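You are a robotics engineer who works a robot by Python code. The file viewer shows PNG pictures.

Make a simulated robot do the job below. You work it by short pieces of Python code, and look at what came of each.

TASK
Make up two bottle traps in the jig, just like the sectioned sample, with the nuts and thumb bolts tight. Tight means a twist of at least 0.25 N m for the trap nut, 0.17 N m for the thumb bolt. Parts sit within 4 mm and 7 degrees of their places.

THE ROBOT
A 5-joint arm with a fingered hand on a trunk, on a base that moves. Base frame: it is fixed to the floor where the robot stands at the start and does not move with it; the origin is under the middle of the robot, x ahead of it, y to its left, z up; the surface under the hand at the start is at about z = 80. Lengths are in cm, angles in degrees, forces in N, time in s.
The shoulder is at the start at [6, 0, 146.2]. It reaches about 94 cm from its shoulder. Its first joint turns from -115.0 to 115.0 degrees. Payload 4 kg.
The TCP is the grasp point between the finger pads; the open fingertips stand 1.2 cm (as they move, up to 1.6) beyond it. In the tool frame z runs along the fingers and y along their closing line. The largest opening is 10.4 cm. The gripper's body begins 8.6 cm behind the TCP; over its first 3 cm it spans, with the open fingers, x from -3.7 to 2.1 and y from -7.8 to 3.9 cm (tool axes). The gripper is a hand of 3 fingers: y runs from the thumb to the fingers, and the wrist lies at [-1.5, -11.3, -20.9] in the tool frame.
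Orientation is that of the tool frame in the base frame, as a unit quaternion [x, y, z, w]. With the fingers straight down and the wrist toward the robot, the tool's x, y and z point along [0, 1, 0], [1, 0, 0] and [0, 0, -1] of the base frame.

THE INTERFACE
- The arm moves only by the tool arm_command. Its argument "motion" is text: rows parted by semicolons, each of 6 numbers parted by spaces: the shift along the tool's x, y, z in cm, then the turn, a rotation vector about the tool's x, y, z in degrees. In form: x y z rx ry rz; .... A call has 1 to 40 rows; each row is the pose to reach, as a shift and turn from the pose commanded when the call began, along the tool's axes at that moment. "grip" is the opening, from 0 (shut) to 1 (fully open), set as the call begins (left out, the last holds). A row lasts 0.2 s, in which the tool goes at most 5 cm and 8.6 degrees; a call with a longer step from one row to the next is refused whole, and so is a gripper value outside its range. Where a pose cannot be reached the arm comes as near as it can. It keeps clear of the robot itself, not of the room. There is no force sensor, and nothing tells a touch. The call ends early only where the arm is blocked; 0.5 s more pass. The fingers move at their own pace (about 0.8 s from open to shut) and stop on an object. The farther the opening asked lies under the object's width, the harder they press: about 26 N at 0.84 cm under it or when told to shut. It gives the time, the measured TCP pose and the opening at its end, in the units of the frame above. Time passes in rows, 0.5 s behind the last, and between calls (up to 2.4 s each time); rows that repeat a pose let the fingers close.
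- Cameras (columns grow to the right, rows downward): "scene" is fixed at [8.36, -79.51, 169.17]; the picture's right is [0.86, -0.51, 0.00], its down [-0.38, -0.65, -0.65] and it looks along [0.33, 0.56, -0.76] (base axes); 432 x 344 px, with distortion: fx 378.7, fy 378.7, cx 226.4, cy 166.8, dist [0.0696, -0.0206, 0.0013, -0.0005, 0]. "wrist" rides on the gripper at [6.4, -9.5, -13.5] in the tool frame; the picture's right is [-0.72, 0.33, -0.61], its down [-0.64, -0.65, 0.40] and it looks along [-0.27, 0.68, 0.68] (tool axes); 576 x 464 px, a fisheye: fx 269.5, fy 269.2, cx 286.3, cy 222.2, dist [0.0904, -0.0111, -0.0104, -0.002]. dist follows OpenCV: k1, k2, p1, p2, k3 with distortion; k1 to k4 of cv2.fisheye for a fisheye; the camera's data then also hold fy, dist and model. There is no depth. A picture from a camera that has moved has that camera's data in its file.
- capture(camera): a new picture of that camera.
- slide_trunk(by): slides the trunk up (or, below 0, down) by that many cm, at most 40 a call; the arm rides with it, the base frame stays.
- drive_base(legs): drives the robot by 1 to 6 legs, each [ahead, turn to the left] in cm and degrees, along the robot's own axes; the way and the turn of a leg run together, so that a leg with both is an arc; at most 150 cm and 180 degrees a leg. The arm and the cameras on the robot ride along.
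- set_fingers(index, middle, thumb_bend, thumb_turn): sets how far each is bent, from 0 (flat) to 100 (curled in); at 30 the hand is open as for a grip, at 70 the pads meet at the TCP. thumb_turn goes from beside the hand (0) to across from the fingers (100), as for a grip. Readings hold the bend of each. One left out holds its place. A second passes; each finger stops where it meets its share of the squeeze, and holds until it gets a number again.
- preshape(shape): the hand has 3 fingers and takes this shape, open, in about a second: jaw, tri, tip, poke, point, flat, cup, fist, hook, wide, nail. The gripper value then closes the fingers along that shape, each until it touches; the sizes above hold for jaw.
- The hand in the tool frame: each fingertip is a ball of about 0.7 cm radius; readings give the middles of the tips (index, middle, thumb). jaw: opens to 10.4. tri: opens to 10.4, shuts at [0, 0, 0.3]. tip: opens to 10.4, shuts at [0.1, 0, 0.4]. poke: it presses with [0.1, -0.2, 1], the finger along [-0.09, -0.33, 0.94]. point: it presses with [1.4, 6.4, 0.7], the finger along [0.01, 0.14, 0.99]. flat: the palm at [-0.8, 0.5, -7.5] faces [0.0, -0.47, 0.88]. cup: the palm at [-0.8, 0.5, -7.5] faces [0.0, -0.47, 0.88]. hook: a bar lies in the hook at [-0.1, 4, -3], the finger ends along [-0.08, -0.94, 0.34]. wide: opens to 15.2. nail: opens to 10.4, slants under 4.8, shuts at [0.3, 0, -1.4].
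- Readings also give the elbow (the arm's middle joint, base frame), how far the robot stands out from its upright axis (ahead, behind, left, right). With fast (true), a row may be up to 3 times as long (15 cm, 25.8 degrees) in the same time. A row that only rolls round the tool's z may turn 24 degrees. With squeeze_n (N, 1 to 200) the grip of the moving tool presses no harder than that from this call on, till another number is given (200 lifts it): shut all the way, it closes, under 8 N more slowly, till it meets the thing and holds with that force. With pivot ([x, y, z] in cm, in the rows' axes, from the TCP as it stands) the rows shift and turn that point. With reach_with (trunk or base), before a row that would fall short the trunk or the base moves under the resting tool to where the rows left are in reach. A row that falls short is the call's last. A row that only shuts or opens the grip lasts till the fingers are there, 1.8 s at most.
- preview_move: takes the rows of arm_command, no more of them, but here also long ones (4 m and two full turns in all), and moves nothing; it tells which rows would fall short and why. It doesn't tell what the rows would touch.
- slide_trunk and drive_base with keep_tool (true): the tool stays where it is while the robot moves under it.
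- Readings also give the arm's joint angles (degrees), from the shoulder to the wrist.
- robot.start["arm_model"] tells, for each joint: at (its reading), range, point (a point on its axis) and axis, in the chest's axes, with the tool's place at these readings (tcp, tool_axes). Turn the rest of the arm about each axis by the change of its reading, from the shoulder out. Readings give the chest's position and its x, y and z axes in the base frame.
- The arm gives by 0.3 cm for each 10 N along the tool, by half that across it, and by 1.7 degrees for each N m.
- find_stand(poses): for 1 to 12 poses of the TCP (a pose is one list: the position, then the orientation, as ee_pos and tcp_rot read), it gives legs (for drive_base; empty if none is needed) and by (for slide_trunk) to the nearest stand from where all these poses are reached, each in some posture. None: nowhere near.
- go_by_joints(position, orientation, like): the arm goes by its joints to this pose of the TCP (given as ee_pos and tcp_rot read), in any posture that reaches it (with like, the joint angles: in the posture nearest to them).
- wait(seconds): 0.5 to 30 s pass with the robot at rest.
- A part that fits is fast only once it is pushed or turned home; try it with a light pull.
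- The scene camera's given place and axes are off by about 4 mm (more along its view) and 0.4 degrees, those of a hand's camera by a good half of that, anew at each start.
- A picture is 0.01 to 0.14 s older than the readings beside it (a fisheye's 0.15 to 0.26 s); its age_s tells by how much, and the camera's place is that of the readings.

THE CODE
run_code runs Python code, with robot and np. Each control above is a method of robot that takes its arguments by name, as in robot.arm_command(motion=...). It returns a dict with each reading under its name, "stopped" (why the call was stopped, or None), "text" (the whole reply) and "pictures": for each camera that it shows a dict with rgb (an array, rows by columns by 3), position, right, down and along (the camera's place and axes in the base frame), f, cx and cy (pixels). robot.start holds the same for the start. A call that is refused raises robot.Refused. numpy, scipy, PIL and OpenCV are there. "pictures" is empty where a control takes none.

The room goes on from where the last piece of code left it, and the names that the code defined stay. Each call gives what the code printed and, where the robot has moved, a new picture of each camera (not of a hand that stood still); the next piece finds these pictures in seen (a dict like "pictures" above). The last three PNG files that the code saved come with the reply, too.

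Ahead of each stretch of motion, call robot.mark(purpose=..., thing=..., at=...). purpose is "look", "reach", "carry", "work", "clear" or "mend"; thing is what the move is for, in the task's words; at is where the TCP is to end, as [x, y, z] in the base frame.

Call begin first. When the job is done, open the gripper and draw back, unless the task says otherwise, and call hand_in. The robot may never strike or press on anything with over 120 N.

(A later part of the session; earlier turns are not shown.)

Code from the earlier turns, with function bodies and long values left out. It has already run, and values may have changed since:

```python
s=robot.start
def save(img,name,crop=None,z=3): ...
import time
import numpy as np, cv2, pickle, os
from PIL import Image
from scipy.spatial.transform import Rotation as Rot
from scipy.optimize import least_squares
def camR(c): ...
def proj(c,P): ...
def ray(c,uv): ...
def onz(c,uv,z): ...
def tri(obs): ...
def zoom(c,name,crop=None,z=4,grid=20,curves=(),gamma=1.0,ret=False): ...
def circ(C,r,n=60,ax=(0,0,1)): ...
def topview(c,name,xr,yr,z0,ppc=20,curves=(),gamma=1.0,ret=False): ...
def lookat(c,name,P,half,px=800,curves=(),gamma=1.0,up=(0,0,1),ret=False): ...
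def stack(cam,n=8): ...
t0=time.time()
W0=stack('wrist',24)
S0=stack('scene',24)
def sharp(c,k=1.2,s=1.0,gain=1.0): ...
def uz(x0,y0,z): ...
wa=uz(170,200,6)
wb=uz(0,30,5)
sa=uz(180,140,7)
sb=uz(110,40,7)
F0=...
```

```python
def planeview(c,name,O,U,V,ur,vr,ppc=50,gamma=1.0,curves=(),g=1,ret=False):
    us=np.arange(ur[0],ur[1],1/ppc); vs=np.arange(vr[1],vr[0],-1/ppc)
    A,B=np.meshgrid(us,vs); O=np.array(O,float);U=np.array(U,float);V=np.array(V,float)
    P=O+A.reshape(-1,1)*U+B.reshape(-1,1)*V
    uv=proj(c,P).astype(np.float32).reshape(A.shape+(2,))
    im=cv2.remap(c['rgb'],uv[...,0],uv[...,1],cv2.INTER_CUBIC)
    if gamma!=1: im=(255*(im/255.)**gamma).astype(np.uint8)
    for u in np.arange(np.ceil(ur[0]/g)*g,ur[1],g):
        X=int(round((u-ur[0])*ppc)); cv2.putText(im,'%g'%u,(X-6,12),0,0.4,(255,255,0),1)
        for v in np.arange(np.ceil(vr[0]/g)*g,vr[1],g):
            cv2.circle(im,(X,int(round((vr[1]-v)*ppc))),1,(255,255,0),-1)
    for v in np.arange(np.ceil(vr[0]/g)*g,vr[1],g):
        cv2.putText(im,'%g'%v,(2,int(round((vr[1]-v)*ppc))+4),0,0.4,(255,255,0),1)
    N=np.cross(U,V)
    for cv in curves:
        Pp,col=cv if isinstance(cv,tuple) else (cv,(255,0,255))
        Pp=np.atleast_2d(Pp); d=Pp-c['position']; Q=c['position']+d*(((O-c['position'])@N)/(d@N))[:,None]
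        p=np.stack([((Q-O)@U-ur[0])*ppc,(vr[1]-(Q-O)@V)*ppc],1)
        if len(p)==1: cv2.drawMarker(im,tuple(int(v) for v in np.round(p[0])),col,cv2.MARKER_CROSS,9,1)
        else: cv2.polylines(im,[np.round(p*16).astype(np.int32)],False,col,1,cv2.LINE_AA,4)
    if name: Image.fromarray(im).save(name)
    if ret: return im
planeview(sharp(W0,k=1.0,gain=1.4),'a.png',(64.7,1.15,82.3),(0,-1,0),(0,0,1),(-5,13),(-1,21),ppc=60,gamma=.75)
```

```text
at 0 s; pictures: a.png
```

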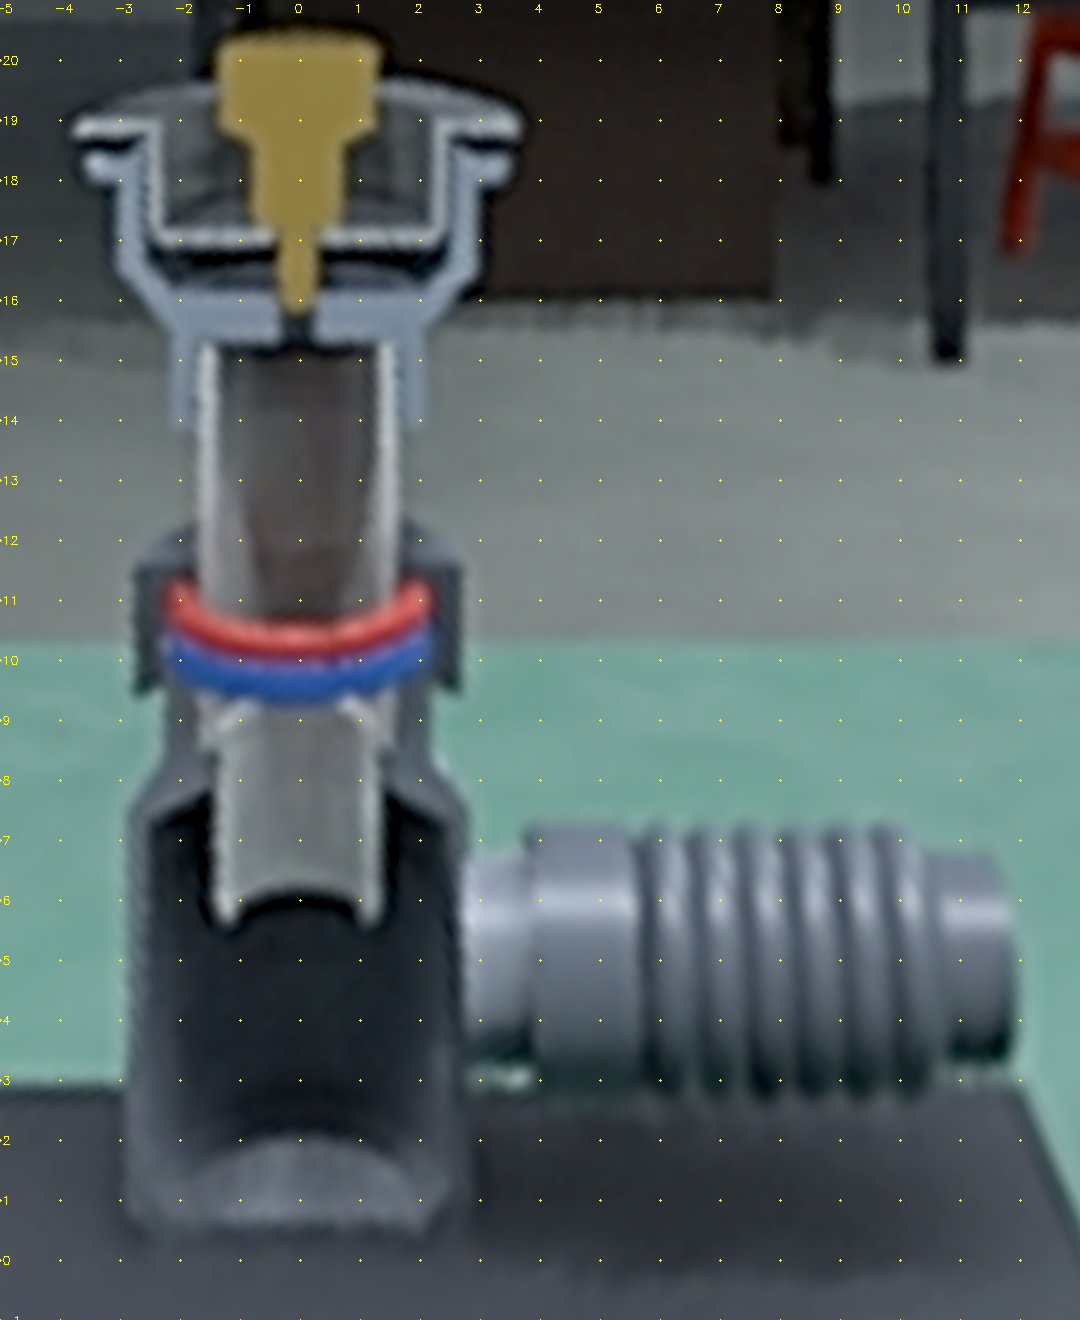

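```python
lib2=r'''
AM=robot.start['arm_model']; JI=[0,1,3,5,6]
A_at=np.array(AM['at'])[JI]; A_pt=np.array(AM['point'],float)[JI]; A_ax=np.array(AM['axis'],float)[JI]; A_ax/=np.linalg.norm(A_ax,axis=1)[:,None]
A_rng=np.array(AM['range'])[JI]
_u,_s,_vt=np.linalg.svd(np.array(AM['tool_axes']).T); A_R=_u@_vt; A_p=np.array(AM['tcp'],float)
def fk_chest(q,pts=False):
    R=np.eye(3); t=np.zeros(3); L=[]
    for i in range(5):
        L.append(R@A_pt[i]+t)
        Ri=Rot.from_rotvec(A_ax[i]*np.radians(q[i]-A_at[i])).as_matrix()
        t=R@(A_pt[i]-Ri@A_pt[i])+t; R=R@Ri
    return (R@A_p+t,R@A_R,np.array(L)) if pts else (R@A_p+t,R@A_R)
ROLL=A_R.T@A_ax[4]; WRIST=A_R.T@(A_pt[3]-A_p)
'''
open('lib2.py','w').write(lib2); exec(lib2)
print(ROLL,WRIST,A_R.T@(A_pt[4]-A_p), Rot.from_matrix(A_R).as_quat())
print(fk_chest([0,0,0,0,0],True))
for z in (15,20,25,30,35):
    print(z, onz(S0,[(183,280),(172,250),(145,235),(110,232),(80,240),(108,321),(78,335),(180,300),(165,330)],z)[:,:2].round(0).tolist())
zoom(sharp(S0),'a.png',(0,0,220,344),4,grid=20,gamma=.6)
```

```text
[0.  0.6 0.8] [ -1.51 -11.35 -20.93] [ -1.52  -7.14 -15.34] [0.86 0.45 0.13 0.2 ]
(array([ 9.53,  1.51, 92.96]), array([[ 0. , -0.8,  0.6],
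       [ 1. , -0. , -0. ],
       [ 0. ,  0.6,  0.8]]), array([[ 6.  ,  0.  , -9.99],
       [ 6.  ,  0.  ,  0.01],
       [ 9.74, -0.  , 33.94],
       [ 6.  , -0.  , 69.41],
       [ 5.99, -0.01, 76.41]]))
15 [[28.0, -10.0], [30.0, 5.0], [22.0, 18.0], [9.0, 28.0], [-4.0, 31.0], [-5.0, -10.0], [-16.0, -9.0], [23.0, -17.0], [13.0, -25.0]]
20 [[27.0, -12.0], [29.0, 2.0], [22.0, 15.0], [9.0, 25.0], [-4.0, 28.0], [-4.0, -12.0], [-15.0, -11.0], [22.0, -19.0], [13.0, -26.0]]
25 [[26.0, -15.0], [28.0, -0.0], [21.0, 12.0], [9.0, 21.0], [-3.0, 24.0], [-4.0, -15.0], [-15.0, -14.0], [22.0, -21.0], [13.0, -28.0]]
30 [[26.0, -17.0], [28.0, -3.0], [21.0, 9.0], [9.0, 18.0], [-3.0, 20.0], [-4.0, -17.0], [-14.0, -16.0], [22.0, -23.0], [12.0, -30.0]]
35 [[25.0, -19.0], [27.0, -6.0], [20.0, 6.0], [9.0, 14.0], [-2.0, 17.0], [-3.0, -19.0], [-13.0, -18.0], [21.0, -25.0], [12.0, -32.0]]
at 0 s; pictures: a.png
```

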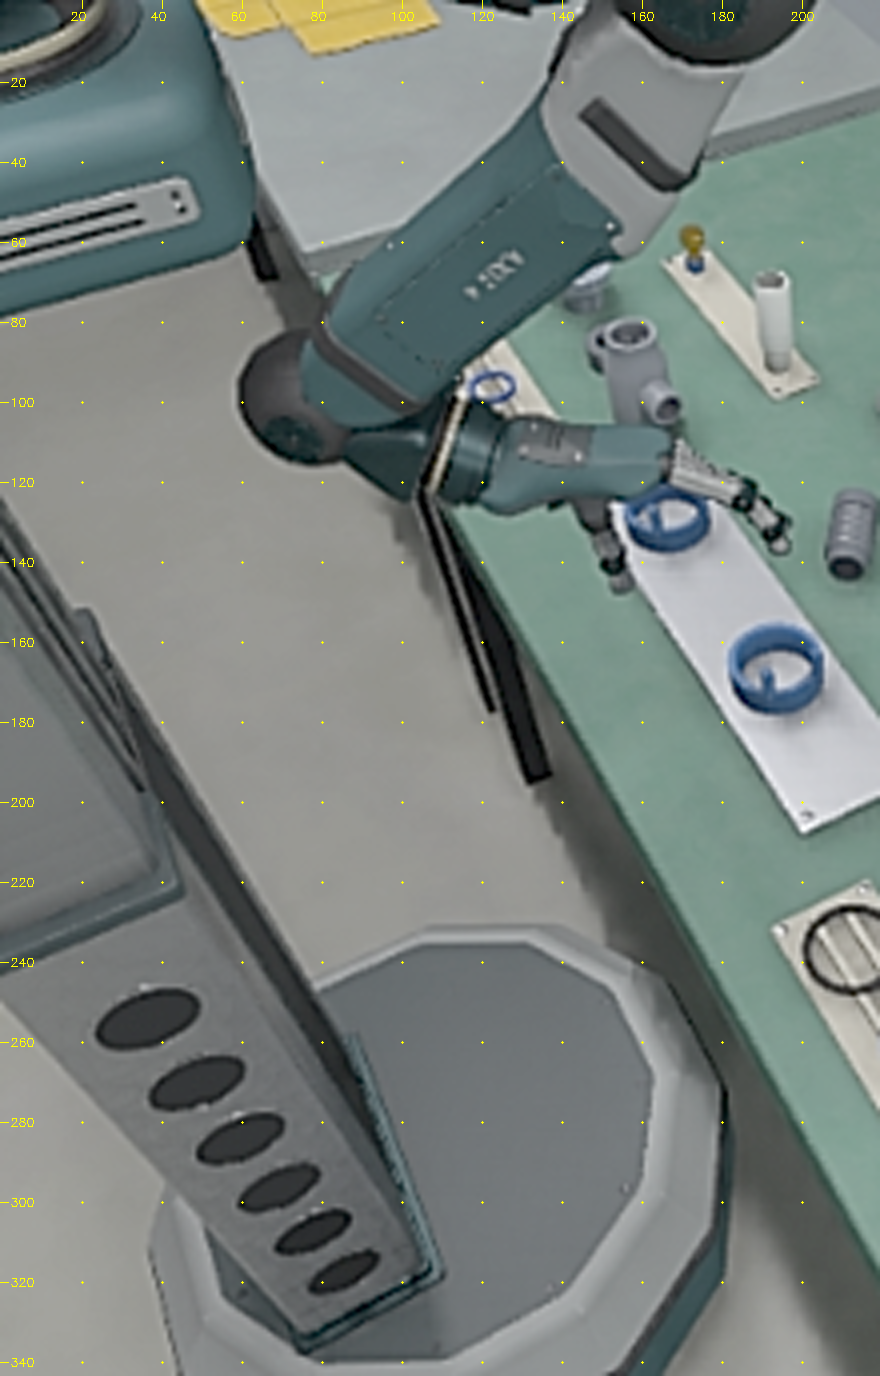

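```python
lib3=r'''
from scipy.ndimage import map_coordinates
def basis(ax):
    ax=np.array(ax,float); ax/=np.linalg.norm(ax)
    if abs(ax[2])>0.8: u=np.array([1.,0,0])
    else: u=np.array([0,0,1.])
    u=u-ax*(u@ax); u/=np.linalg.norm(u); return u,np.cross(ax,u),ax
def arc(c,C,r,ax=(0,0,1),a=(0,360),n=None):
    """circle; angle 0 = side nearest the camera, 90 = picture-right side for an upright axis"""
    ax=np.array(ax,float); ax/=np.linalg.norm(ax); C=np.array(C,float)
    u=c['position']-C; u=u-ax*(u@ax); u/=np.linalg.norm(u); v=np.cross(ax,u)
    n=n or max(4,int((a[1]-a[0])/7)); t=np.radians(np.linspace(a[0],a[1],n))
    return C+r*(np.outer(np.cos(t),u)+np.outer(np.sin(t),v))
def sil(c,C,r,h0,h1,ax=(0,0,1),side=1,n=12):
    ax=np.array(ax,float); ax/=np.linalg.norm(ax); C=np.array(C,float)
    u=c['position']-C; u=u-ax*(u@ax); D=np.linalg.norm(u); u/=D; v=np.cross(ax,u)
    ca=r/D; p=C+r*(ca*u+side*np.sqrt(1-ca*ca)*v)
    return p+np.outer(np.linspace(h0,h1,n),ax)
def torus_sil(c,C,R,r,ax=(0,0,1),a=(0,360),side=1,n=None):
    P=arc(c,C,R,ax,a,n); ax=np.array(ax,float)/np.linalg.norm(ax)
    rad=(P-C)/R; T=np.cross(ax,rad); V=P-c['position']; N=np.cross(T,V); N/=np.linalg.norm(N,axis=1)[:,None]
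    N*=np.sign((N*rad).sum(1).mean()) if False else (1 if (c['position']-np.array(C))@ax<0 else -1)
    return P+side*r*N
def line(A,B,n=12): return np.linspace(np.array(A,float),np.array(B,float),n)
def find_edges(c,P,w=2.0,thr=2.5):
    f=c.get('f32'); f=c['rgb'].astype(np.float32) if f is None else f
    p=proj(c,P); t=np.gradient(p,axis=0); t/=np.linalg.norm(t,axis=1)[:,None]+1e-9; n=np.stack([-t[:,1],t[:,0]],1)
    ss=np.arange(-w-1,w+1.01,0.25); prof=0
    for o in (-0.7,0,0.7):
        Q=p[:,None,:]+ss[None,:,None]*n[:,None,:]+o*t[:,None,:]
        m=Q.reshape(1,-1,2).astype(np.float32)
        prof=prof+cv2.remap(f,m[...,0],m[...,1],cv2.INTER_CUBIC).reshape(len(p),len(ss),3)/3
    g=np.linalg.norm(prof[:,4:]-prof[:,:-4],axis=2); s2=ss[2:-2]
    out=np.zeros(len(p)); ok=np.zeros(len(p),bool)
    for i in range(len(p)):
        gi=g[i]; pk=[j for j in range(1,len(gi)-1) if gi[j]>=gi[j-1] and gi[j]>gi[j+1] and gi[j]>thr]
        if not pk or not(2<p[i,0]<f.shape[1]-3 and 2<p[i,1]<f.shape[0]-3): continue
        j=max(pk,key=lambda j:np.sqrt(gi[j])*np.exp(-(s2[j]/(1.2*w))**2))
        lo=max(j-2,0); hi=min(j+3,len(gi)); cf=np.polyfit(s2[lo:hi]-s2[j],gi[lo:hi],2)
        out[i]=s2[j]+(np.clip(-cf[1]/(2*cf[0]),-.3,.3) if cf[0]<0 else 0); ok[i]=True
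    return p+out[:,None]*n,n,ok
def fit(model,x0,cams,sig=None,ws=(4,2.5,1.5,1.2),verbose=True,thr=2.5):
    """model(x,c,k) -> list of 3D polylines for camera k"""
    x0=np.array(x0,float); x=x0.copy(); sig=np.full(len(x),10.) if sig is None else np.array(sig,float)
    for w in ws:
        E=[[find_edges(c,P,w*(0.6 if c['model']=='radial' and w>1.5 else 1),thr) for P in model(x,c,k)] for k,c in enumerate(cams)]
        def res(x,split=False):
            r=[]
            for k,c in enumerate(cams):
                r.append([((proj(c,P)-e)*n).sum(1)[ok] for P,(e,n,ok) in zip(model(x,c,k),E[k])])
            if split: return r
            return np.concatenate([a for b in r for a in b])/0.3
        def tot(x):
            r=res(x); return np.concatenate([np.sign(r)*np.sqrt(np.log1p(r*r)),(x-x0)/sig*2])
        S=least_squares(tot,x,x_scale=np.minimum(sig,1)); x=S.x
    if verbose:
        sd=np.sqrt(np.diag(np.linalg.inv(S.jac.T@S.jac)))*2
        print('fit',np.round(x,3).tolist(),'sd',np.round(sd,2).tolist(),'med px',[[round(float(np.median(np.abs(a))),2) if len(a) else None for a in b] for b in res(x,True)])
    return x
def show(model,x,cams,name,P,half,px=500,gamma=.75,extra=None):
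    ims=[]
    for k,c in enumerate(cams):
        cv=model(x,c,k) if model else []
        if extra: cv=cv+[(e,(0,255,255)) for e in extra]
        ims.append(lookat(sharp(c,.8),None,P,half,px,curves=cv,gamma=gamma,ret=True)[1])
    Image.fromarray(np.hstack(ims)).save(name)
def sharp(c,k=1.2,s=1.0,gain=1.0):
    d=dict(c); f=c.get('f32',c['rgb'].astype(np.float32))
    d['rgb']=np.clip((f+k*(f-cv2.GaussianBlur(f,(0,0),s)))*gain,0,255).astype(np.uint8); return d
def stack(cam,n=8):
    L=[robot.capture(camera=cam)['pictures'][cam] for i in range(n)]
    c=dict(L[0]); c['f32']=np.mean([l['rgb'].astype(np.float32) for l in L],0); c['rgb']=np.clip(c['f32']+.5,0,255).astype(np.uint8)
    return c
def azv(a,el=0): return np.array([np.cos(np.radians(a))*np.cos(np.radians(el)),np.sin(np.radians(a))*np.cos(np.radians(el)),np.sin(np.radians(el))])
Z=np.array([0,0,1.])
'''
open('lib3.py','w').write(lib3); exec(lib3)
def m_body(x,c,k):
    B=np.array(x[:3]); d=azv(x[3]); H,Rn,Rb,zs,Ls,Rs=x[4:10]
    L=[arc(c,B+H*Z,Rn,a=(0,360)), sil(c,B,Rb,1,6.5,side=-1), sil(c,B+zs*Z,Rs,3.3,Ls-.2,ax=d,side=1,n=6),sil(c,B+zs*Z,Rs,3.3,Ls-.2,ax=d,side=-1,n=6)]
    if c['model']=='radial': L+= [sil(c,B,Rb,1,6.5,side=1), arc(c,B+zs*Z+d*Ls,Rs,ax=d,a=(90,270))]
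    else: L+=[arc(c,B+zs*Z+d*Ls,Rs,ax=d,a=(-80,80)),arc(c,B+.4*Z,Rb,a=(-80,80))]
    return L
x=[46.1,-31.6,79.9,-122,9.5,2.2,2.8,4.6,5.5,1.55]
show(m_body,x,[W0,S0],'a.png',(45.5,-32.5,85),8,600)
for c in (W0,S0):
    xb=fit(m_body,x,[c],sig=[1,1,.01,20,.1,.05,.05,.2,.5,.05])
show(m_body,xb,[W0,S0],'b.png',(45.5,-32.5,85),8,600)
```

```text
fit [46.266, -31.533, 79.9, -115.486, 9.524, 2.155, 2.794, 4.618, 5.523, 1.573] sd [0.05, 0.06, 0.01, 3.19, 0.05, 0.03, 0.03, 0.16, 0.15, 0.03] med px [[0.25, 0.06, 0.2, 0.2, 0.15, 0.18]]
fit [45.856, -31.689, 79.9, -118.685, 9.49, 2.227, 2.805, 4.642, 5.135, 1.552] sd [0.06, 0.07, 0.01, 1.05, 0.1, 0.02, 0.03, 0.19, 0.16, 0.05] med px [[0.07, 0.25, 1.35, 0.69, 0.1, 0.16]]
at 0 s; pictures: a.png, b.png
```

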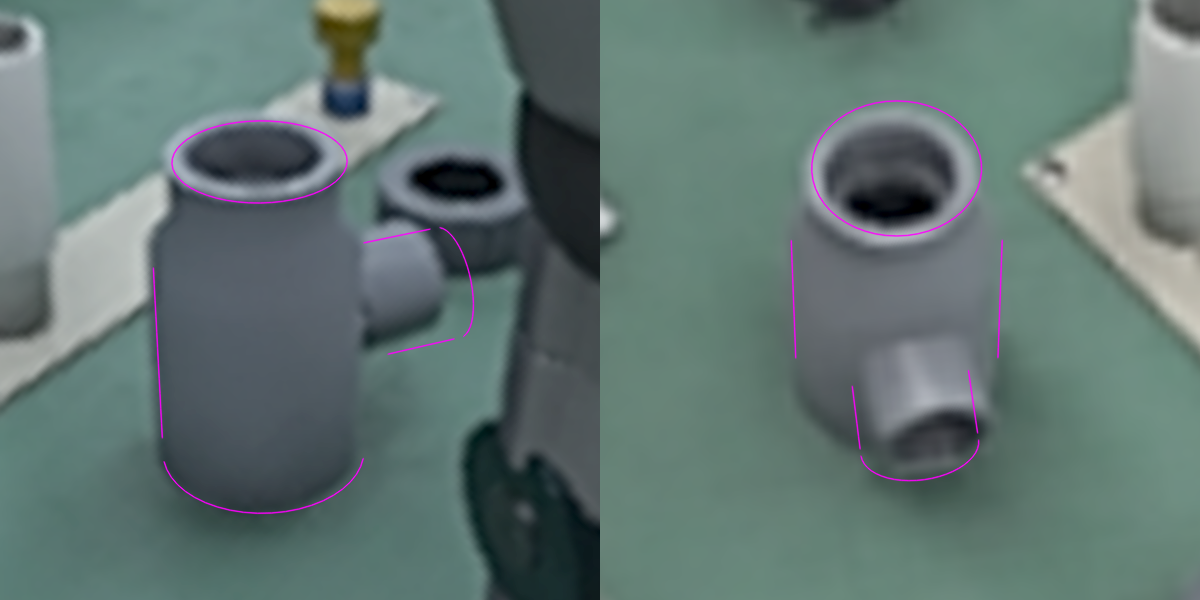

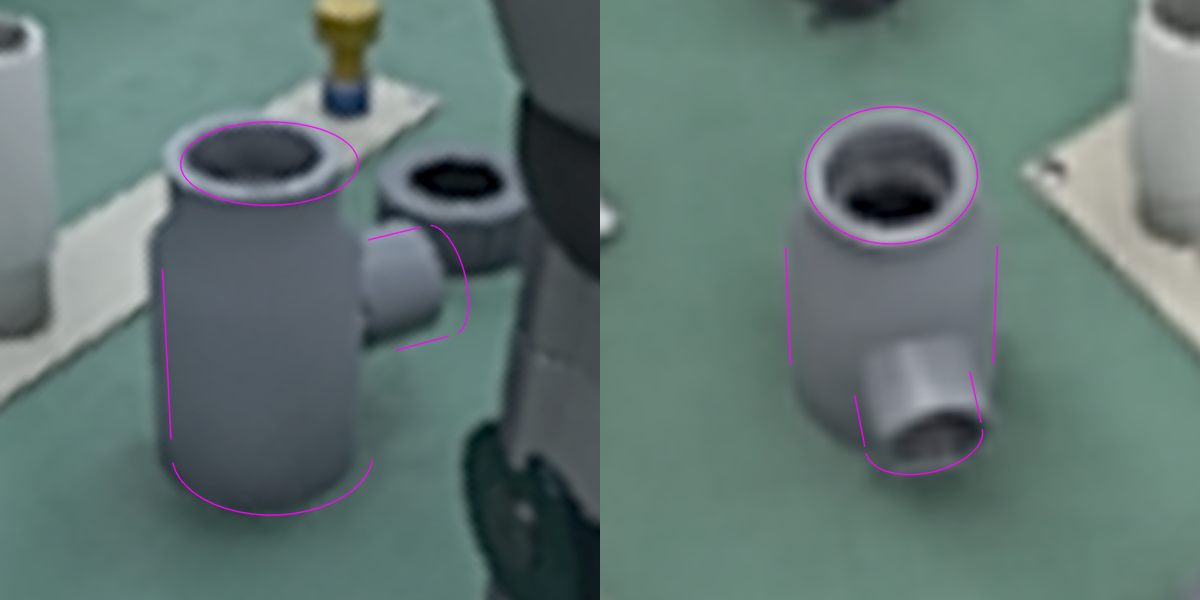

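```python
lib4=r'''
def Rz(a): return Rot.from_euler('z',a,degrees=True).as_matrix()
def Ry(a): return Rot.from_euler('y',a,degrees=True).as_matrix()
def Rx(a): return Rot.from_euler('x',a,degrees=True).as_matrix()
def Rv(v): return Rot.from_rotvec(np.radians(np.array(v,float))).as_matrix()
def rotv(R): return np.degrees(Rot.from_matrix(R).as_rotvec())
RA=np.array([0,np.sin(np.radians(37)),np.cos(np.radians(37))]); WR=np.array([-1.51,-11.35,-20.93])
R_DOWN=np.array([[0,1,0],[1,0,0],[0,0,-1.]]).T
ST={}
def upd(r):
    for k in ('t','ee_pos','tcp_rot','gripper_width','shape','bend','fingertips','joint angles','elbow','robot x, y, heading','chest position','chest axes','trunk travel left (down, up)'):
        if k in r: ST[k]=r[k]
    ST['p']=np.array(ST['ee_pos'],float); ST['R']=Rot.from_quat(ST['tcp_rot']).as_matrix()
def shoulder():
    h=ST['robot x, y, heading'][2]; return np.array(ST['chest position'],float)+Rz(h)@[6,0,0]
def orient(az,pitch,roll):
    """pitch 0, roll 0: fingers straight down; pitch>0 leans the fingers back toward the robot (37: roll axis upright)"""
    return Rz(az)@Ry(pitch)@R_DOWN@Rv(RA*roll)
def pose(P,pitch=0,roll=0,pt=(0,0,0),S=None):
    """feasible TCP pose that puts the tool point pt at P"""
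    S=shoulder() if S is None else np.array(S,float); P=np.array(P,float); pt=np.array(pt,float)
    R0=orient(0,pitch,roll); lat=(R0@(pt-WR))[1]; d=P[:2]-S[:2]
    az=np.degrees(np.arctan2(d[1],d[0])-np.arcsin(lat/np.hypot(*d)))
    R=orient(az,pitch,roll); return P-R@pt,R
def unpose(p,R,S=None):
    S=shoulder() if S is None else np.array(S,float)
    w=p+R@WR-S; a=R@RA; m=(p+R@(WR+RA*23.5)-S)
    az=np.degrees(np.arctan2(m[1],m[0])); al=Rz(-az)@a
    pitch=np.degrees(np.arctan2(-al[2],al[0]))-53
    roll=rotv(orient(az,pitch,0).T@R)@RA
    return az,pitch,roll,np.degrees(np.arcsin(al[1]))
def ik(p,R,S=None,head=None):
    S=shoulder() if S is None else np.array(S,float); head=ST['robot x, y, heading'][2] if head is None else head
    az,pitch,roll,err=unpose(p,R,S); w=Rz(-az)@(p+R@WR-S)
    l1=np.hypot(3.74,33.93); l2=np.hypot(3.74,35.47); a1=np.arctan2(3.74,33.93); a2=np.arctan2(3.74,35.47)
    D=np.hypot(w[0],w[2]); ce=(D*D-l1*l1-l2*l2)/(2*l1*l2)
    if abs(ce)>1: return np.array([head-az,np.nan,np.nan,np.nan,roll])
    e=np.arccos(ce); q2=np.arctan2(w[0],w[2])-np.arctan2(l2*np.sin(e),l1+l2*np.cos(e))-a1; q3=e+a1+a2
    q2,q3=np.degrees([q2,q3]); return np.array([head-az,q2,q3,90+53+pitch-q2-q3,roll])
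def margin(q): return np.nan_to_num(np.minimum(q-A_rng[:,0],A_rng[:,1]-q).min(),nan=-99)
'''
open('lib4.py','w').write(lib4); exec(lib4)
upd(s); print(unpose(ST['p'],ST['R']),ik(ST['p'],ST['R']))
T={'nestlow':((38,-9,86),0),'nut':((38,-9,90),-12),'top':((38,-9,104),0),'bolt':((38,-9,100),-12),'hoseH':((38,2,85),37),'hose2H':((51,2,82),37),'boltR':((56,-50,84),0),'boltRup':((56,-50,90),0),'cupR':((45.5,-60,84),0),'cupRup':((45.5,-60,90),0),'strR':((65.3,-34,81.5),0),'tubeR':((56,-32,88),0),'redR':((31.4,-48.3,81.3),0),'boltL':((56,43,84),0)}
for k,(P,pi) in T.items():
    print(k,[ (zs,ik(*pose(P,pi,S=(6,0,zs)),S=(6,0,zs))[1:4].round(0).tolist()) for zs in (146,140,134,128)])
```

```text
(np.float64(-32.708584360721744), np.float64(-27.74737903644002), np.float64(2.6641880675700316), np.float64(0.26342085932888043)) [  32.71   93.03  137.5  -115.28    2.66]
nestlow [(146, [93.0, 113.0, -62.0]), (140, [83.0, 123.0, -63.0]), (134, [72.0, 133.0, -62.0]), (128, [61.0, 141.0, -59.0])]
nut [(146, [94.0, 119.0, -81.0]), (140, [84.0, 129.0, -82.0]), (134, [73.0, 139.0, -81.0]), (128, [61.0, 147.0, -78.0])]
top [(146, [61.0, 141.0, -59.0]), (140, [48.0, 148.0, -52.0]), (134, [33.0, 153.0, -42.0]), (128, [16.0, 156.0, -29.0])]
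bolt [(146, [77.0, 136.0, -82.0]), (140, [66.0, 145.0, -79.0]), (134, [52.0, 152.0, -73.0]), (128, [36.0, 159.0, -63.0])]
hoseH [(146, [87.0, 97.0, -4.0]), (140, [77.0, 107.0, -3.0]), (134, [67.0, 115.0, -1.0]), (128, [56.0, 121.0, 3.0])]
hose2H [(146, [98.0, 63.0, 20.0]), (140, [87.0, 75.0, 18.0]), (134, [77.0, 85.0, 18.0]), (128, [67.0, 92.0, 20.0])]
boltR [(146, [nan, nan, nan]), (140, [105.0, 30.0, 8.0]), (134, [91.0, 50.0, 3.0]), (128, [80.0, 61.0, 2.0])]
boltRup [(146, [105.0, 30.0, 8.0]), (140, [91.0, 50.0, 3.0]), (134, [80.0, 61.0, 2.0]), (128, [71.0, 68.0, 4.0])]
cupR [(146, [nan, nan, nan]), (140, [nan, nan, nan]), (134, [93.0, 44.0, 6.0]), (128, [82.0, 56.0, 5.0])]
cupRup [(146, [nan, nan, nan]), (140, [93.0, 44.0, 6.0]), (134, [82.0, 56.0, 5.0]), (128, [73.0, 64.0, 6.0])]
strR [(146, [nan, nan, nan]), (140, [105.0, 36.0, 2.0]), (134, [91.0, 54.0, -3.0]), (128, [81.0, 65.0, -3.0])]
tubeR [(146, [91.0, 72.0, -20.0]), (140, [81.0, 82.0, -20.0]), (134, [71.0, 91.0, -19.0]), (128, [62.0, 97.0, -16.0])]
redR [(146, [100.0, 69.0, -26.0]), (140, [89.0, 82.0, -28.0]), (134, [79.0, 92.0, -28.0]), (128, [69.0, 100.0, -27.0])]
boltL [(146, [109.0, 36.0, -2.0]), (140, [94.0, 56.0, -7.0]), (134, [83.0, 68.0, -8.0]), (128, [74.0, 76.0, -7.0])]
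at 0 s; pictures: none, as the robot has not moved
```

```python
lib5=r'''
CAL={'w':np.zeros(6),'s':np.zeros(6)}
def adj(c,d):
    """d: rotvec (deg) and shift (cm) in the camera's own axes"""
    R=camR(c); e=dict(c); R2=Rv(d[:3]).T@R
    e['position']=np.array(c['position'],float)+R.T@d[3:]; e['right'],e['down'],e['along']=R2; return e
PICS={}; POFF={}
def cam(k):
    c=PICS[k]
    if c['model']=='radial': return adj(c,CAL['s'])
    return adj(adj(c,CAL['w']),POFF.get(k,np.zeros(6)))
def snap(k,n=6,scene=0):
    c=stack('wrist',n); c['st']=dict(ST); PICS[k]=c
    if scene: 
        d=stack('scene',scene); d['st']=dict(ST); PICS['s'+k]=d
    pickle.dump({kk:PICS[kk] for kk in (k,'s'+k) if kk in PICS},open('pic_%s.pkl'%k,'wb'))
    return cam(k)
'''
open('lib5.py','w').write(lib5); exec(lib5)
W0['st']=dict(ST); PICS['0']=W0; PICS['s0']=S0
OBS={k:{'0':a,'s0':b} for k,(a,b) in F0.items() if k not in('strainer','samp_top_br','black')}
def ba0():
    keys=list(OBS); P0=np.array([tri([(PICS[p],uv) for p,uv in OBS[k].items()])[0] for k in keys])
    def res(x):
        cs={'0':adj(W0,x[:6]),'s0':adj(S0,x[6:12])}; P=x[12:].reshape(-1,3); r=[x[:3]/.25,x[3:6]/.2,x[6:9]/.3,x[9:12]/.35]
        for k,p in zip(keys,P):
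            for n,uv in OBS[k].items(): r.append((proj(cs[n],p)[0]-uv)/.35)
        D=dict(zip(keys,P))
        r.append(np.array([D['ringb_screw_nl'][2]-D[k][2] for k in('ringb_screw_nr','ringb_screw_fr','tubeb_screw_nl')])/.08)
        r.append(np.array([D['jig_screw_far'][2]-D['jig_screw_near'][2],D['blue'][2]-D['red'][2]])/.05)
        return np.concatenate(r)
    S=least_squares(res,np.r_[np.zeros(12),P0.ravel()],loss='soft_l1'); print(S.x[:12],S.cost)
    CAL['w']=S.x[:6]; CAL['s']=S.x[6:12]; return dict(zip(keys,S.x[12:].reshape(-1,3)))
LM=ba0()
for k,v in LM.items(): print(k,v)
w,sc=cam('0'),cam('s0')
def m_nest(x,c,k):
    C=np.array([x[0],x[1],x[2]]); H,Ro,Ri=x[3:6]
    if c['model']=='fisheye': return [arc(c,C+H*Z,Ro,a=(150,300)),arc(c,C,Ro,a=(-70,50)),arc(c,C,Ri,a=(120,240)),arc(c,C+H*Z,Ri+x[6],a=(-70,70))]
    return [arc(c,C+H*Z,Ro,a=(120,250)),arc(c,C,Ro,a=(-70,70)),arc(c,C,Ri,a=(150,230))]
xn=fit(m_nest,[38.1,-9,80.4,2.4,3.5,2.9,.1],[w,sc],sig=[1,1,.3,1,.5,.5,.3])
show(m_nest,xn,[w,sc],'a.png',(38,-10,83),6,650)
```

```text
[-0.18 -0.04  0.04 -0.01  0.06  0.07  0.14 -0.19 -0.08 -0.1  -0.34 -0.08] 5.906788053459071
jig_screw_far [ 41.64 -21.3   81.26]
jig_screw_near [ 33.69 -21.29  81.26]
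jig_corner_far [ 42.67 -22.37  81.1 ]
jig_corner_near [ 32.85 -22.47  80.96]
ringb_screw_nl [ 27.99 -28.36  80.61]
ringb_screw_nr [ 28.07 -52.13  80.62]
ringb_screw_fr [ 34.49 -52.06  80.61]
tubeb_screw_nl [ 53.71 -28.33  80.63]
blue [ 31.26 -40.76  81.6 ]
red [ 31.21 -47.67  81.57]
body_top [ 45.8  -31.03  89.61]
tube_top [ 55.62 -31.77  89.98]
bolt_top [ 55.69 -49.63  84.65]
nut_top [ 47.68 -44.6   82.32]
samp_bot_r [ 60.43 -11.85  80.33]
samp_top_r [ 60.43 -11.82  82.87]
samp_top_l [60.11  7.01 82.95]
hose2_small [47.43 -2.03 82.48]
fit [37.709, -8.914, 81.142, 2.579, 3.562, 2.867, 0.106] sd [0.03, 0.02, 0.08, 0.12, 0.03, 0.05, 0.05] med px [[0.24, 0.09, 0.03, 0.37], [0.32, 0.17, 0.06]]
at 0 s; pictures: a.png
```

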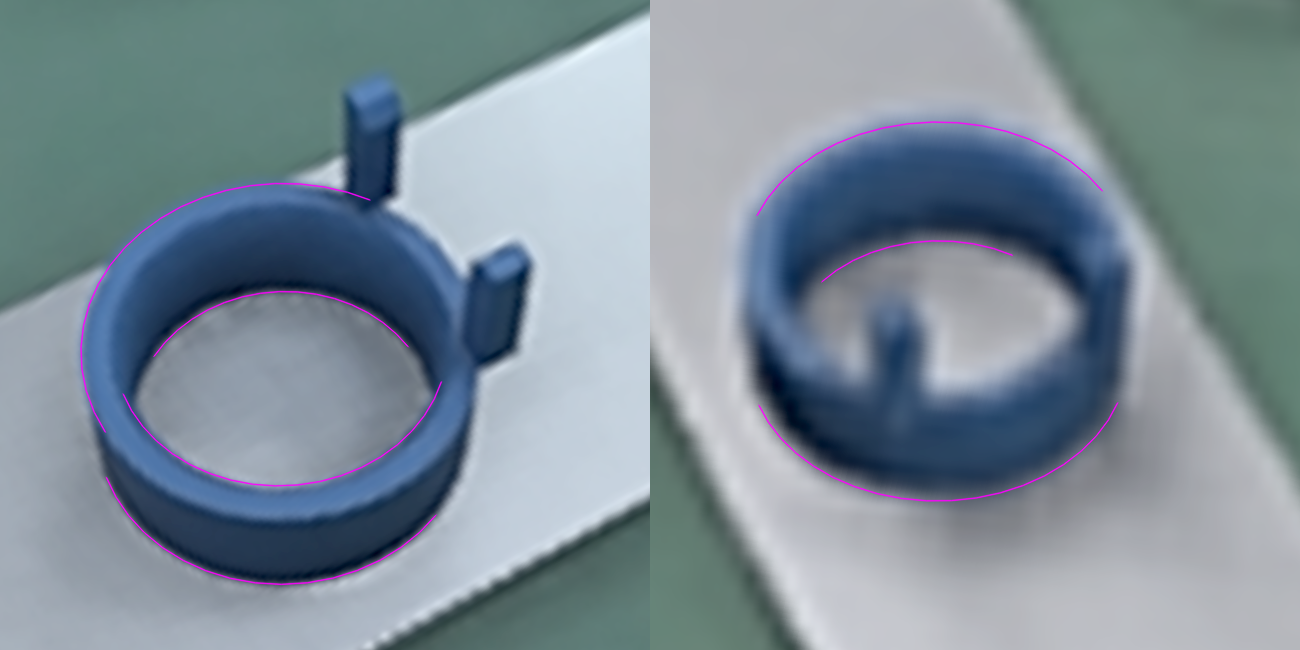

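```python
lib6=r'''
from scipy.ndimage import gaussian_filter1d
CMD={}
def rows_of(poses):
    p0,R0=CMD['p'],CMD['R']
    return '; '.join(' '.join('%.3f'%v for v in np.r_[R0.T@(p-p0),rotv(R0.T@R)]) for p,R in poses)
def report(r):
    upd(r); dp=ST['p']-CMD['p']; dr=rotv(ST['R']@CMD['R'].T)
    print('t %.1f stop=%s p %s off %s rot %s w %.2f bend %s tips %s base %s chest %s'%(r['t'],r['stopped'],ST['p'],dp,dr,r['gripper_width'],r.get('bend'),r.get('fingertips'),r.get('robot x, y, heading'),r.get('chest position')))
    extra=[l for l in r['text'].split('\n') if l.split(':')[0] not in robot.start and l.strip()]
    if extra: print('  NOTE',extra)
LOG=[]
def send(poses,**kw):
    r=robot.arm_command(motion=rows_of(poses),**kw)
    CMD['p'],CMD['R']=poses[-1]; report(r); LOG.append((dict(CMD),dict(ST))); return r
def state(pt=(0,0,0)):
    az,pi,ro,e=unpose(CMD['p'],CMD['R']); return np.r_[CMD['p']+CMD['R']@np.array(pt,float),pi,ro]
def plan(wps,v=20.,w=36.,pt=(0,0,0),acc=0.4,blend=0.16,hold=0,lead=0):
    """wps: (P,pitch,roll[,speed]); v cm/s, w deg/s"""
    X=[state(pt)]; T=[0.]
    for wp in wps:
        x=np.r_[np.array(wp[0],float),wp[1],wp[2]]; vv=wp[3] if len(wp)>3 else v
        pa,Ra=pose(X[-1][:3],X[-1][3],X[-1][4],pt); pb,Rb=pose(x[:3],x[3],x[4],pt)
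        ang=max(np.linalg.norm(rotv(Ra.T@Rb)),np.hypot(x[3]-X[-1][3],x[4]-X[-1][4]))
        T.append(T[-1]+max(np.linalg.norm(x[:3]-X[-1][:3])/vv,np.linalg.norm(pa-pb)/24,ang/w,0.05)); X.append(x)
    X=np.array(X); pad=2.2*blend
    for stretch in (1,1.1,1.2,1.35,1.5,1.8,2.2):
        Ts=np.array(T)*stretch; n=max(1,int(np.ceil((Ts[-1]+2*pad)/0.2-0.3))); tt=np.linspace(-pad,Ts[-1]+pad,n*20+1)
        Y=np.stack([np.interp(tt,Ts,X[:,i]) for i in range(5)],1)
        if blend>0: Y=gaussian_filter1d(Y,blend/(tt[1]-tt[0]),axis=0,mode='nearest')
        Y=Y[20::20]; Y[-1]=X[-1]
        P=[pose(y[:3],y[3],y[4],pt) for y in Y]; A=[(CMD['p'],CMD['R'])]+P
        if all(np.linalg.norm(a[0]-b[0])<4.9 and np.linalg.norm(rotv(a[1].T@b[1]))<8.45 for a,b in zip(A,A[1:])): break
    m=[margin(ik(*p)) for p in P]
    if min(m)<1.0 and np.argmin(m)>0: raise RuntimeError('joint limit %s at row %d %s'%(min(m),np.argmin(m),ik(*P[int(np.argmin(m))])))
    return [(CMD['p'],CMD['R'])]*lead+P+[P[-1]]*hold
def go(wps,v=20.,w=36.,pt=(0,0,0),blend=0.16,hold=0,lead=0,**kw):
    return send(plan(wps,v,w,pt,blend=blend,hold=hold,lead=lead),**kw)
def grip(g,n=1,**kw):
    return send([(CMD['p'],CMD['R'])]*n,grip=float(np.clip(g,0,1)),**kw)
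def mark(purpose,thing,at): robot.mark(purpose=purpose,thing=thing,at=[round(float(v),1) for v in at])
def pv(poses):
    r=robot.preview_move(motion=rows_of(poses)); print(r['text'])
def trunk(by,**kw):
    r=robot.slide_trunk(by=by,**kw)
    if not kw.get('keep_tool'): CMD['p']=CMD['p']+[0,0,by]
    report(r); return r
'''
open('lib6.py','w').write(lib6); exec(lib6)
CMD['p']=A_p+[0,0,146.2]; CMD['R']=A_R
ST['chest position']=[0,0,146.2]; ST['robot x, y, heading']=[0,0,0]
print(unpose(CMD['p'],CMD['R']))
P=plan([((45.9,-31.3,95.5),0,0)]); print(len(P)); pv(P)
```

```text
(np.float64(-32.50752108711632), np.float64(-27.784525477588183), np.float64(2.8160242647744744), np.float64(0.005679897376743814))
10
every row is in reach
fingertips at the last pose, as now bent (base frame): [[50.7, -34.6, 95.2], [49.7, -35.9, 95.1], [41.4, -27.5, 95.3]]
at 0 s; pictures: scene, wrist
```

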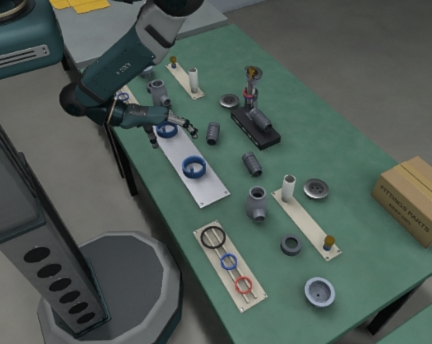

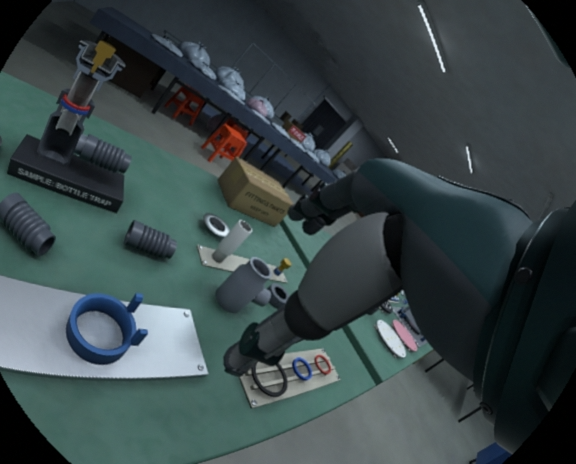

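```python
mark('reach','right trap body',(45.9,-31.3,86))
r=send(P,grip=0.8); print(r['joint angles'], ik(CMD['p'],CMD['R']))
c=snap('1',8,scene=12)
zoom(sharp(c),'a.png',(0,100,576,464),2.2,grid=20,gamma=.8)
```

```text
t 2.4 stop=None p [ 46.05 -31.33  95.58] off [ 0.15 -0.03  0.08] rot [ 0.06  0.15 -0.02] w 8.20 bend [38.0, 38.0, 39.0, 99.0] tips [[0.59, 4.81, 0.44], [-1.1, 4.83, 0.47], [0.01, -4.9, 0.35]] base [-0.08, -0.06, -0.0] chest [0.1, -0.03, 146.2]
  NOTE ["joints allow a turn about the tool's z of: [0.0, 0.0]"]
[39.8, 74.4, 0.0, 102.3, 0.0, -33.7, 0.1] [ 39.86  74.5  102.57 -34.07  -0.04]
at 2 s; pictures: scene, wrist, a.png
```

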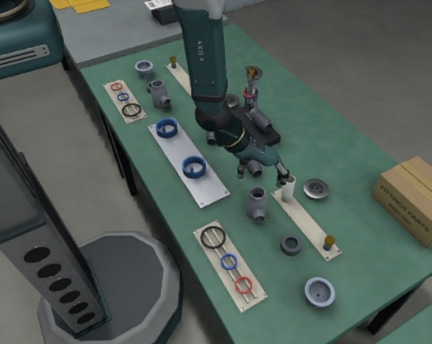

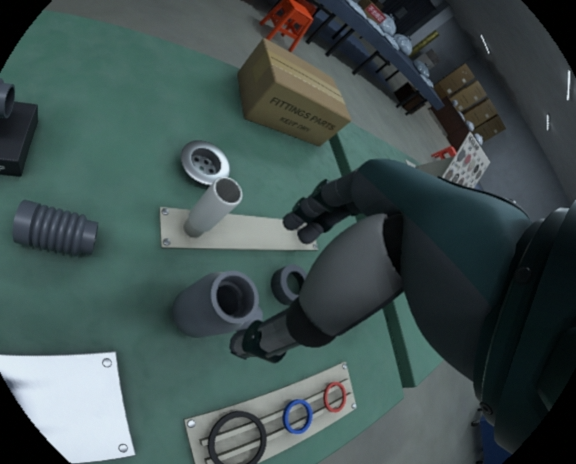

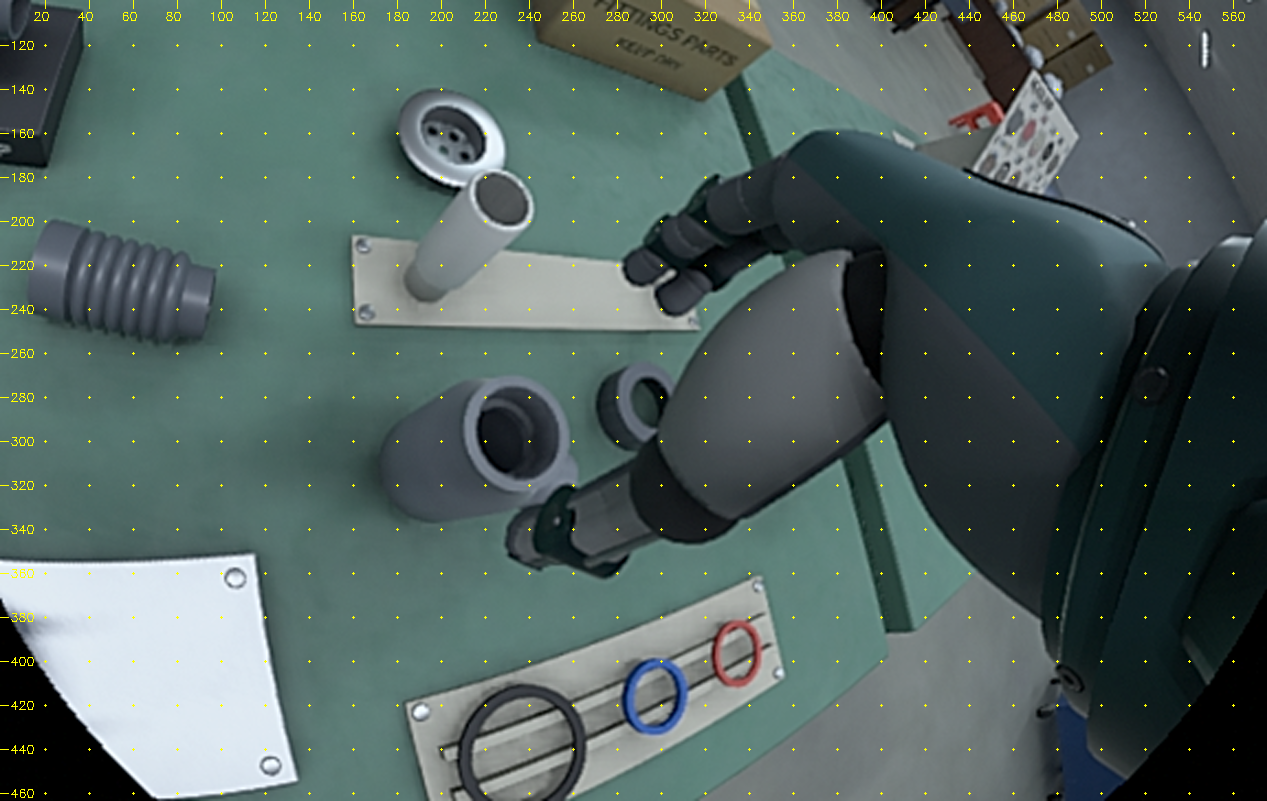

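```python
lib7=r'''
def cpt(c,P,radii=(),torus=None,a=(0,360),ax=(0,0,1),ws=(3,2,1.3,1.1),verbose=False,arcs=None):
    """picture place of the centre of a level circle/torus near P"""
    P=np.array(P,float); v=P-c['position']; v/=np.linalg.norm(v); e1=np.cross(v,[0.3,0.1,1.]); e1/=np.linalg.norm(e1); e2=np.cross(v,e1)
    AR=arcs or [a]
    if torus:
        m=lambda x,c,k:[torus_sil(c,P+x[0]*e1+x[1]*e2,x[2],x[3],ax,a_,sd) for sd in (1,-1) for a_ in AR]; x0=[0,0,*torus]; sg=[.5,.5,.1,.03]
    else:
        m=lambda x,c,k:[arc(c,P+x[0]*e1+x[1]*e2,r,ax,a_) for r in x[2:] for a_ in AR]; x0=[0,0,*radii]; sg=[.5,.5]+[.06]*len(radii)
    x=fit(m,x0,[c],sig=sg,ws=ws,verbose=verbose)
    return proj(c,P+x[0]*e1+x[1]*e2)[0],m(x,c,0),x
SIG={}
def ba(verbose=True,keys=None):
    keys=[k for k in OBS if len(OBS[k])>1]; wk=sorted({p for k in keys for p in OBS[k] if PICS[p]['model']=='fisheye'})
    P0=np.array([tri([(cam(p),uv) for p,uv in OBS[k].items()])[0] for k in keys]); nw=len(wk)
    by={}
    for i,k in enumerate(keys):
        for p,uv in OBS[k].items(): by.setdefault(p,[]).append((i,uv,SIG.get(k,.5)))
    by={p:(np.array([a[0] for a in L]),np.array([a[1] for a in L]),np.array([a[2] for a in L])[:,None]) for p,L in by.items()}
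    idx={k:i for i,k in enumerate(keys)}
    def res(x,split=False):
        P=x[12+6*nw:].reshape(-1,3); r=[x[:3]/.25,x[3:6]/.2,x[6:9]/.3,x[9:12]/.35]; D={}
        for j in range(nw):
            d=x[12+6*j:18+6*j]; r+=[d[:3]/PN[0],d[3:]/PN[1]]
        for p,(ii,uv,sg) in by.items():
            c=adj(PICS[p],x[6:12]) if PICS[p]['model']=='radial' else adj(adj(PICS[p],x[:6]),x[12+6*wk.index(p):18+6*wk.index(p)])
            e=proj(c,P[ii])-uv; D[p]={keys[i]:np.round(a,1).tolist() for i,a in zip(ii,e)}; e=(e/sg).ravel(); r.append(np.sign(e)*np.sqrt(4*np.log1p(e*e/4)))
        for grp,sg in SAMEZ:
            ii=[idx[k] for k in grp if k in idx]
            if len(ii)>1: r.append((P[ii,2]-P[ii,2].mean())/sg)
        return D if split else np.concatenate(r)
    x0=np.r_[CAL['w'],CAL['s'],np.concatenate([POFF.get(p,np.zeros(6)) for p in wk]),P0.ravel()]
    S=least_squares(res,x0); x=S.x; CAL['w']=x[:6]; CAL['s']=x[6:12]
    for j,p in enumerate(wk): POFF[p]=x[12+6*j:18+6*j]
    sd=np.sqrt(np.diag(np.linalg.inv(S.jac.T@S.jac)))
    LM.update(dict(zip(keys,x[12+6*nw:].reshape(-1,3))))
    if verbose:
        print('cal',x[:12],'sd',sd[:12],'cost',round(S.cost,1),'n',len(S.fun)-len(x))
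        for p in wk: print(' poff',p,POFF[p])
        for p,d in res(x,True).items(): print(' big',p,{k:v for k,v in d.items() if np.hypot(*v)>2.2*SIG.get(k,.5)})
    return sd[12+6*nw:].reshape(-1,3)
PN=[.1,.06]
'''
open('lib7.py','w').write(lib7); exec(lib7)
LM['black']=np.array([31.2,-32.7,81.4]); LM['strainer']=np.array([64.9,-33.6,82.3])
CIRC={'blue':dict(torus=(1.93,.27)),'red':dict(torus=(1.93,.22)),'black':dict(torus=(3.05,.27)),'tube_top':dict(radii=(1.6,1.3)),'body_top':dict(radii=(2.2,1.7)),'nut_top':dict(radii=(1.7,)),'bolt_top':dict(radii=(1.35,))}
def measure(pk,names,arcs={},**kw):
    c=cam(pk); cv=[]
    for k in names:
        uv,cs,x=cpt(c,LM[k],**CIRC[k],**({'arcs':arcs[k]} if k in arcs else {}),**kw); OBS.setdefault(k,{})[pk]=uv; SIG[k]=.2; cv+=cs; print(pk,k,x)
    return cv
c0=measure('0',['blue','red','tube_top','body_top'],ws=(2,1.3,1.1))
cs=measure('s0',['blue','red','black','tube_top','body_top'],ws=(2,1.3,1.1))
c1=measure('1',['blue','red','black','tube_top','body_top'],arcs={'black':[(60,300)]},ws=(4,3,2,1.3,1.1))
zoom(sharp(cam('1')),'a.png',(80,160,370,464),4,grid=10,gamma=.8,curves=c1)
zoom(sharp(cam('0')),'b.png',(220,200,350,410),4,grid=0,gamma=.8,curves=c0)
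zoom(sharp(cam('s0')),'c.png',(190,165,310,300),5,grid=0,gamma=.8,curves=cs)
```

```text
0 blue [-0.03  0.09  1.9   0.22]
0 red [-0.03  0.09  1.91  0.22]
0 tube_top [-0.01 -0.01  1.62  1.18]
0 body_top [ 0.09 -0.08  2.22  1.68]
s0 blue [0.02 0.1  1.86 0.26]
s0 red [0.07 0.09 1.85 0.25]
s0 black [-0.08 -0.15  3.05  0.3 ]
s0 tube_top [-0.    0.07  1.66  1.21]
s0 body_top [-0.06 -0.    2.23  1.69]
1 blue [-0.11 -0.11  1.9   0.17]
1 red [-0.15 -0.12  1.91  0.17]
1 black [-0.11 -0.26  3.07  0.33]
1 tube_top [ 0.24 -0.02  1.4   1.35]
1 body_top [ 0.05 -0.05  2.12  1.79]
at 2 s; pictures: a.png, b.png, c.png
```

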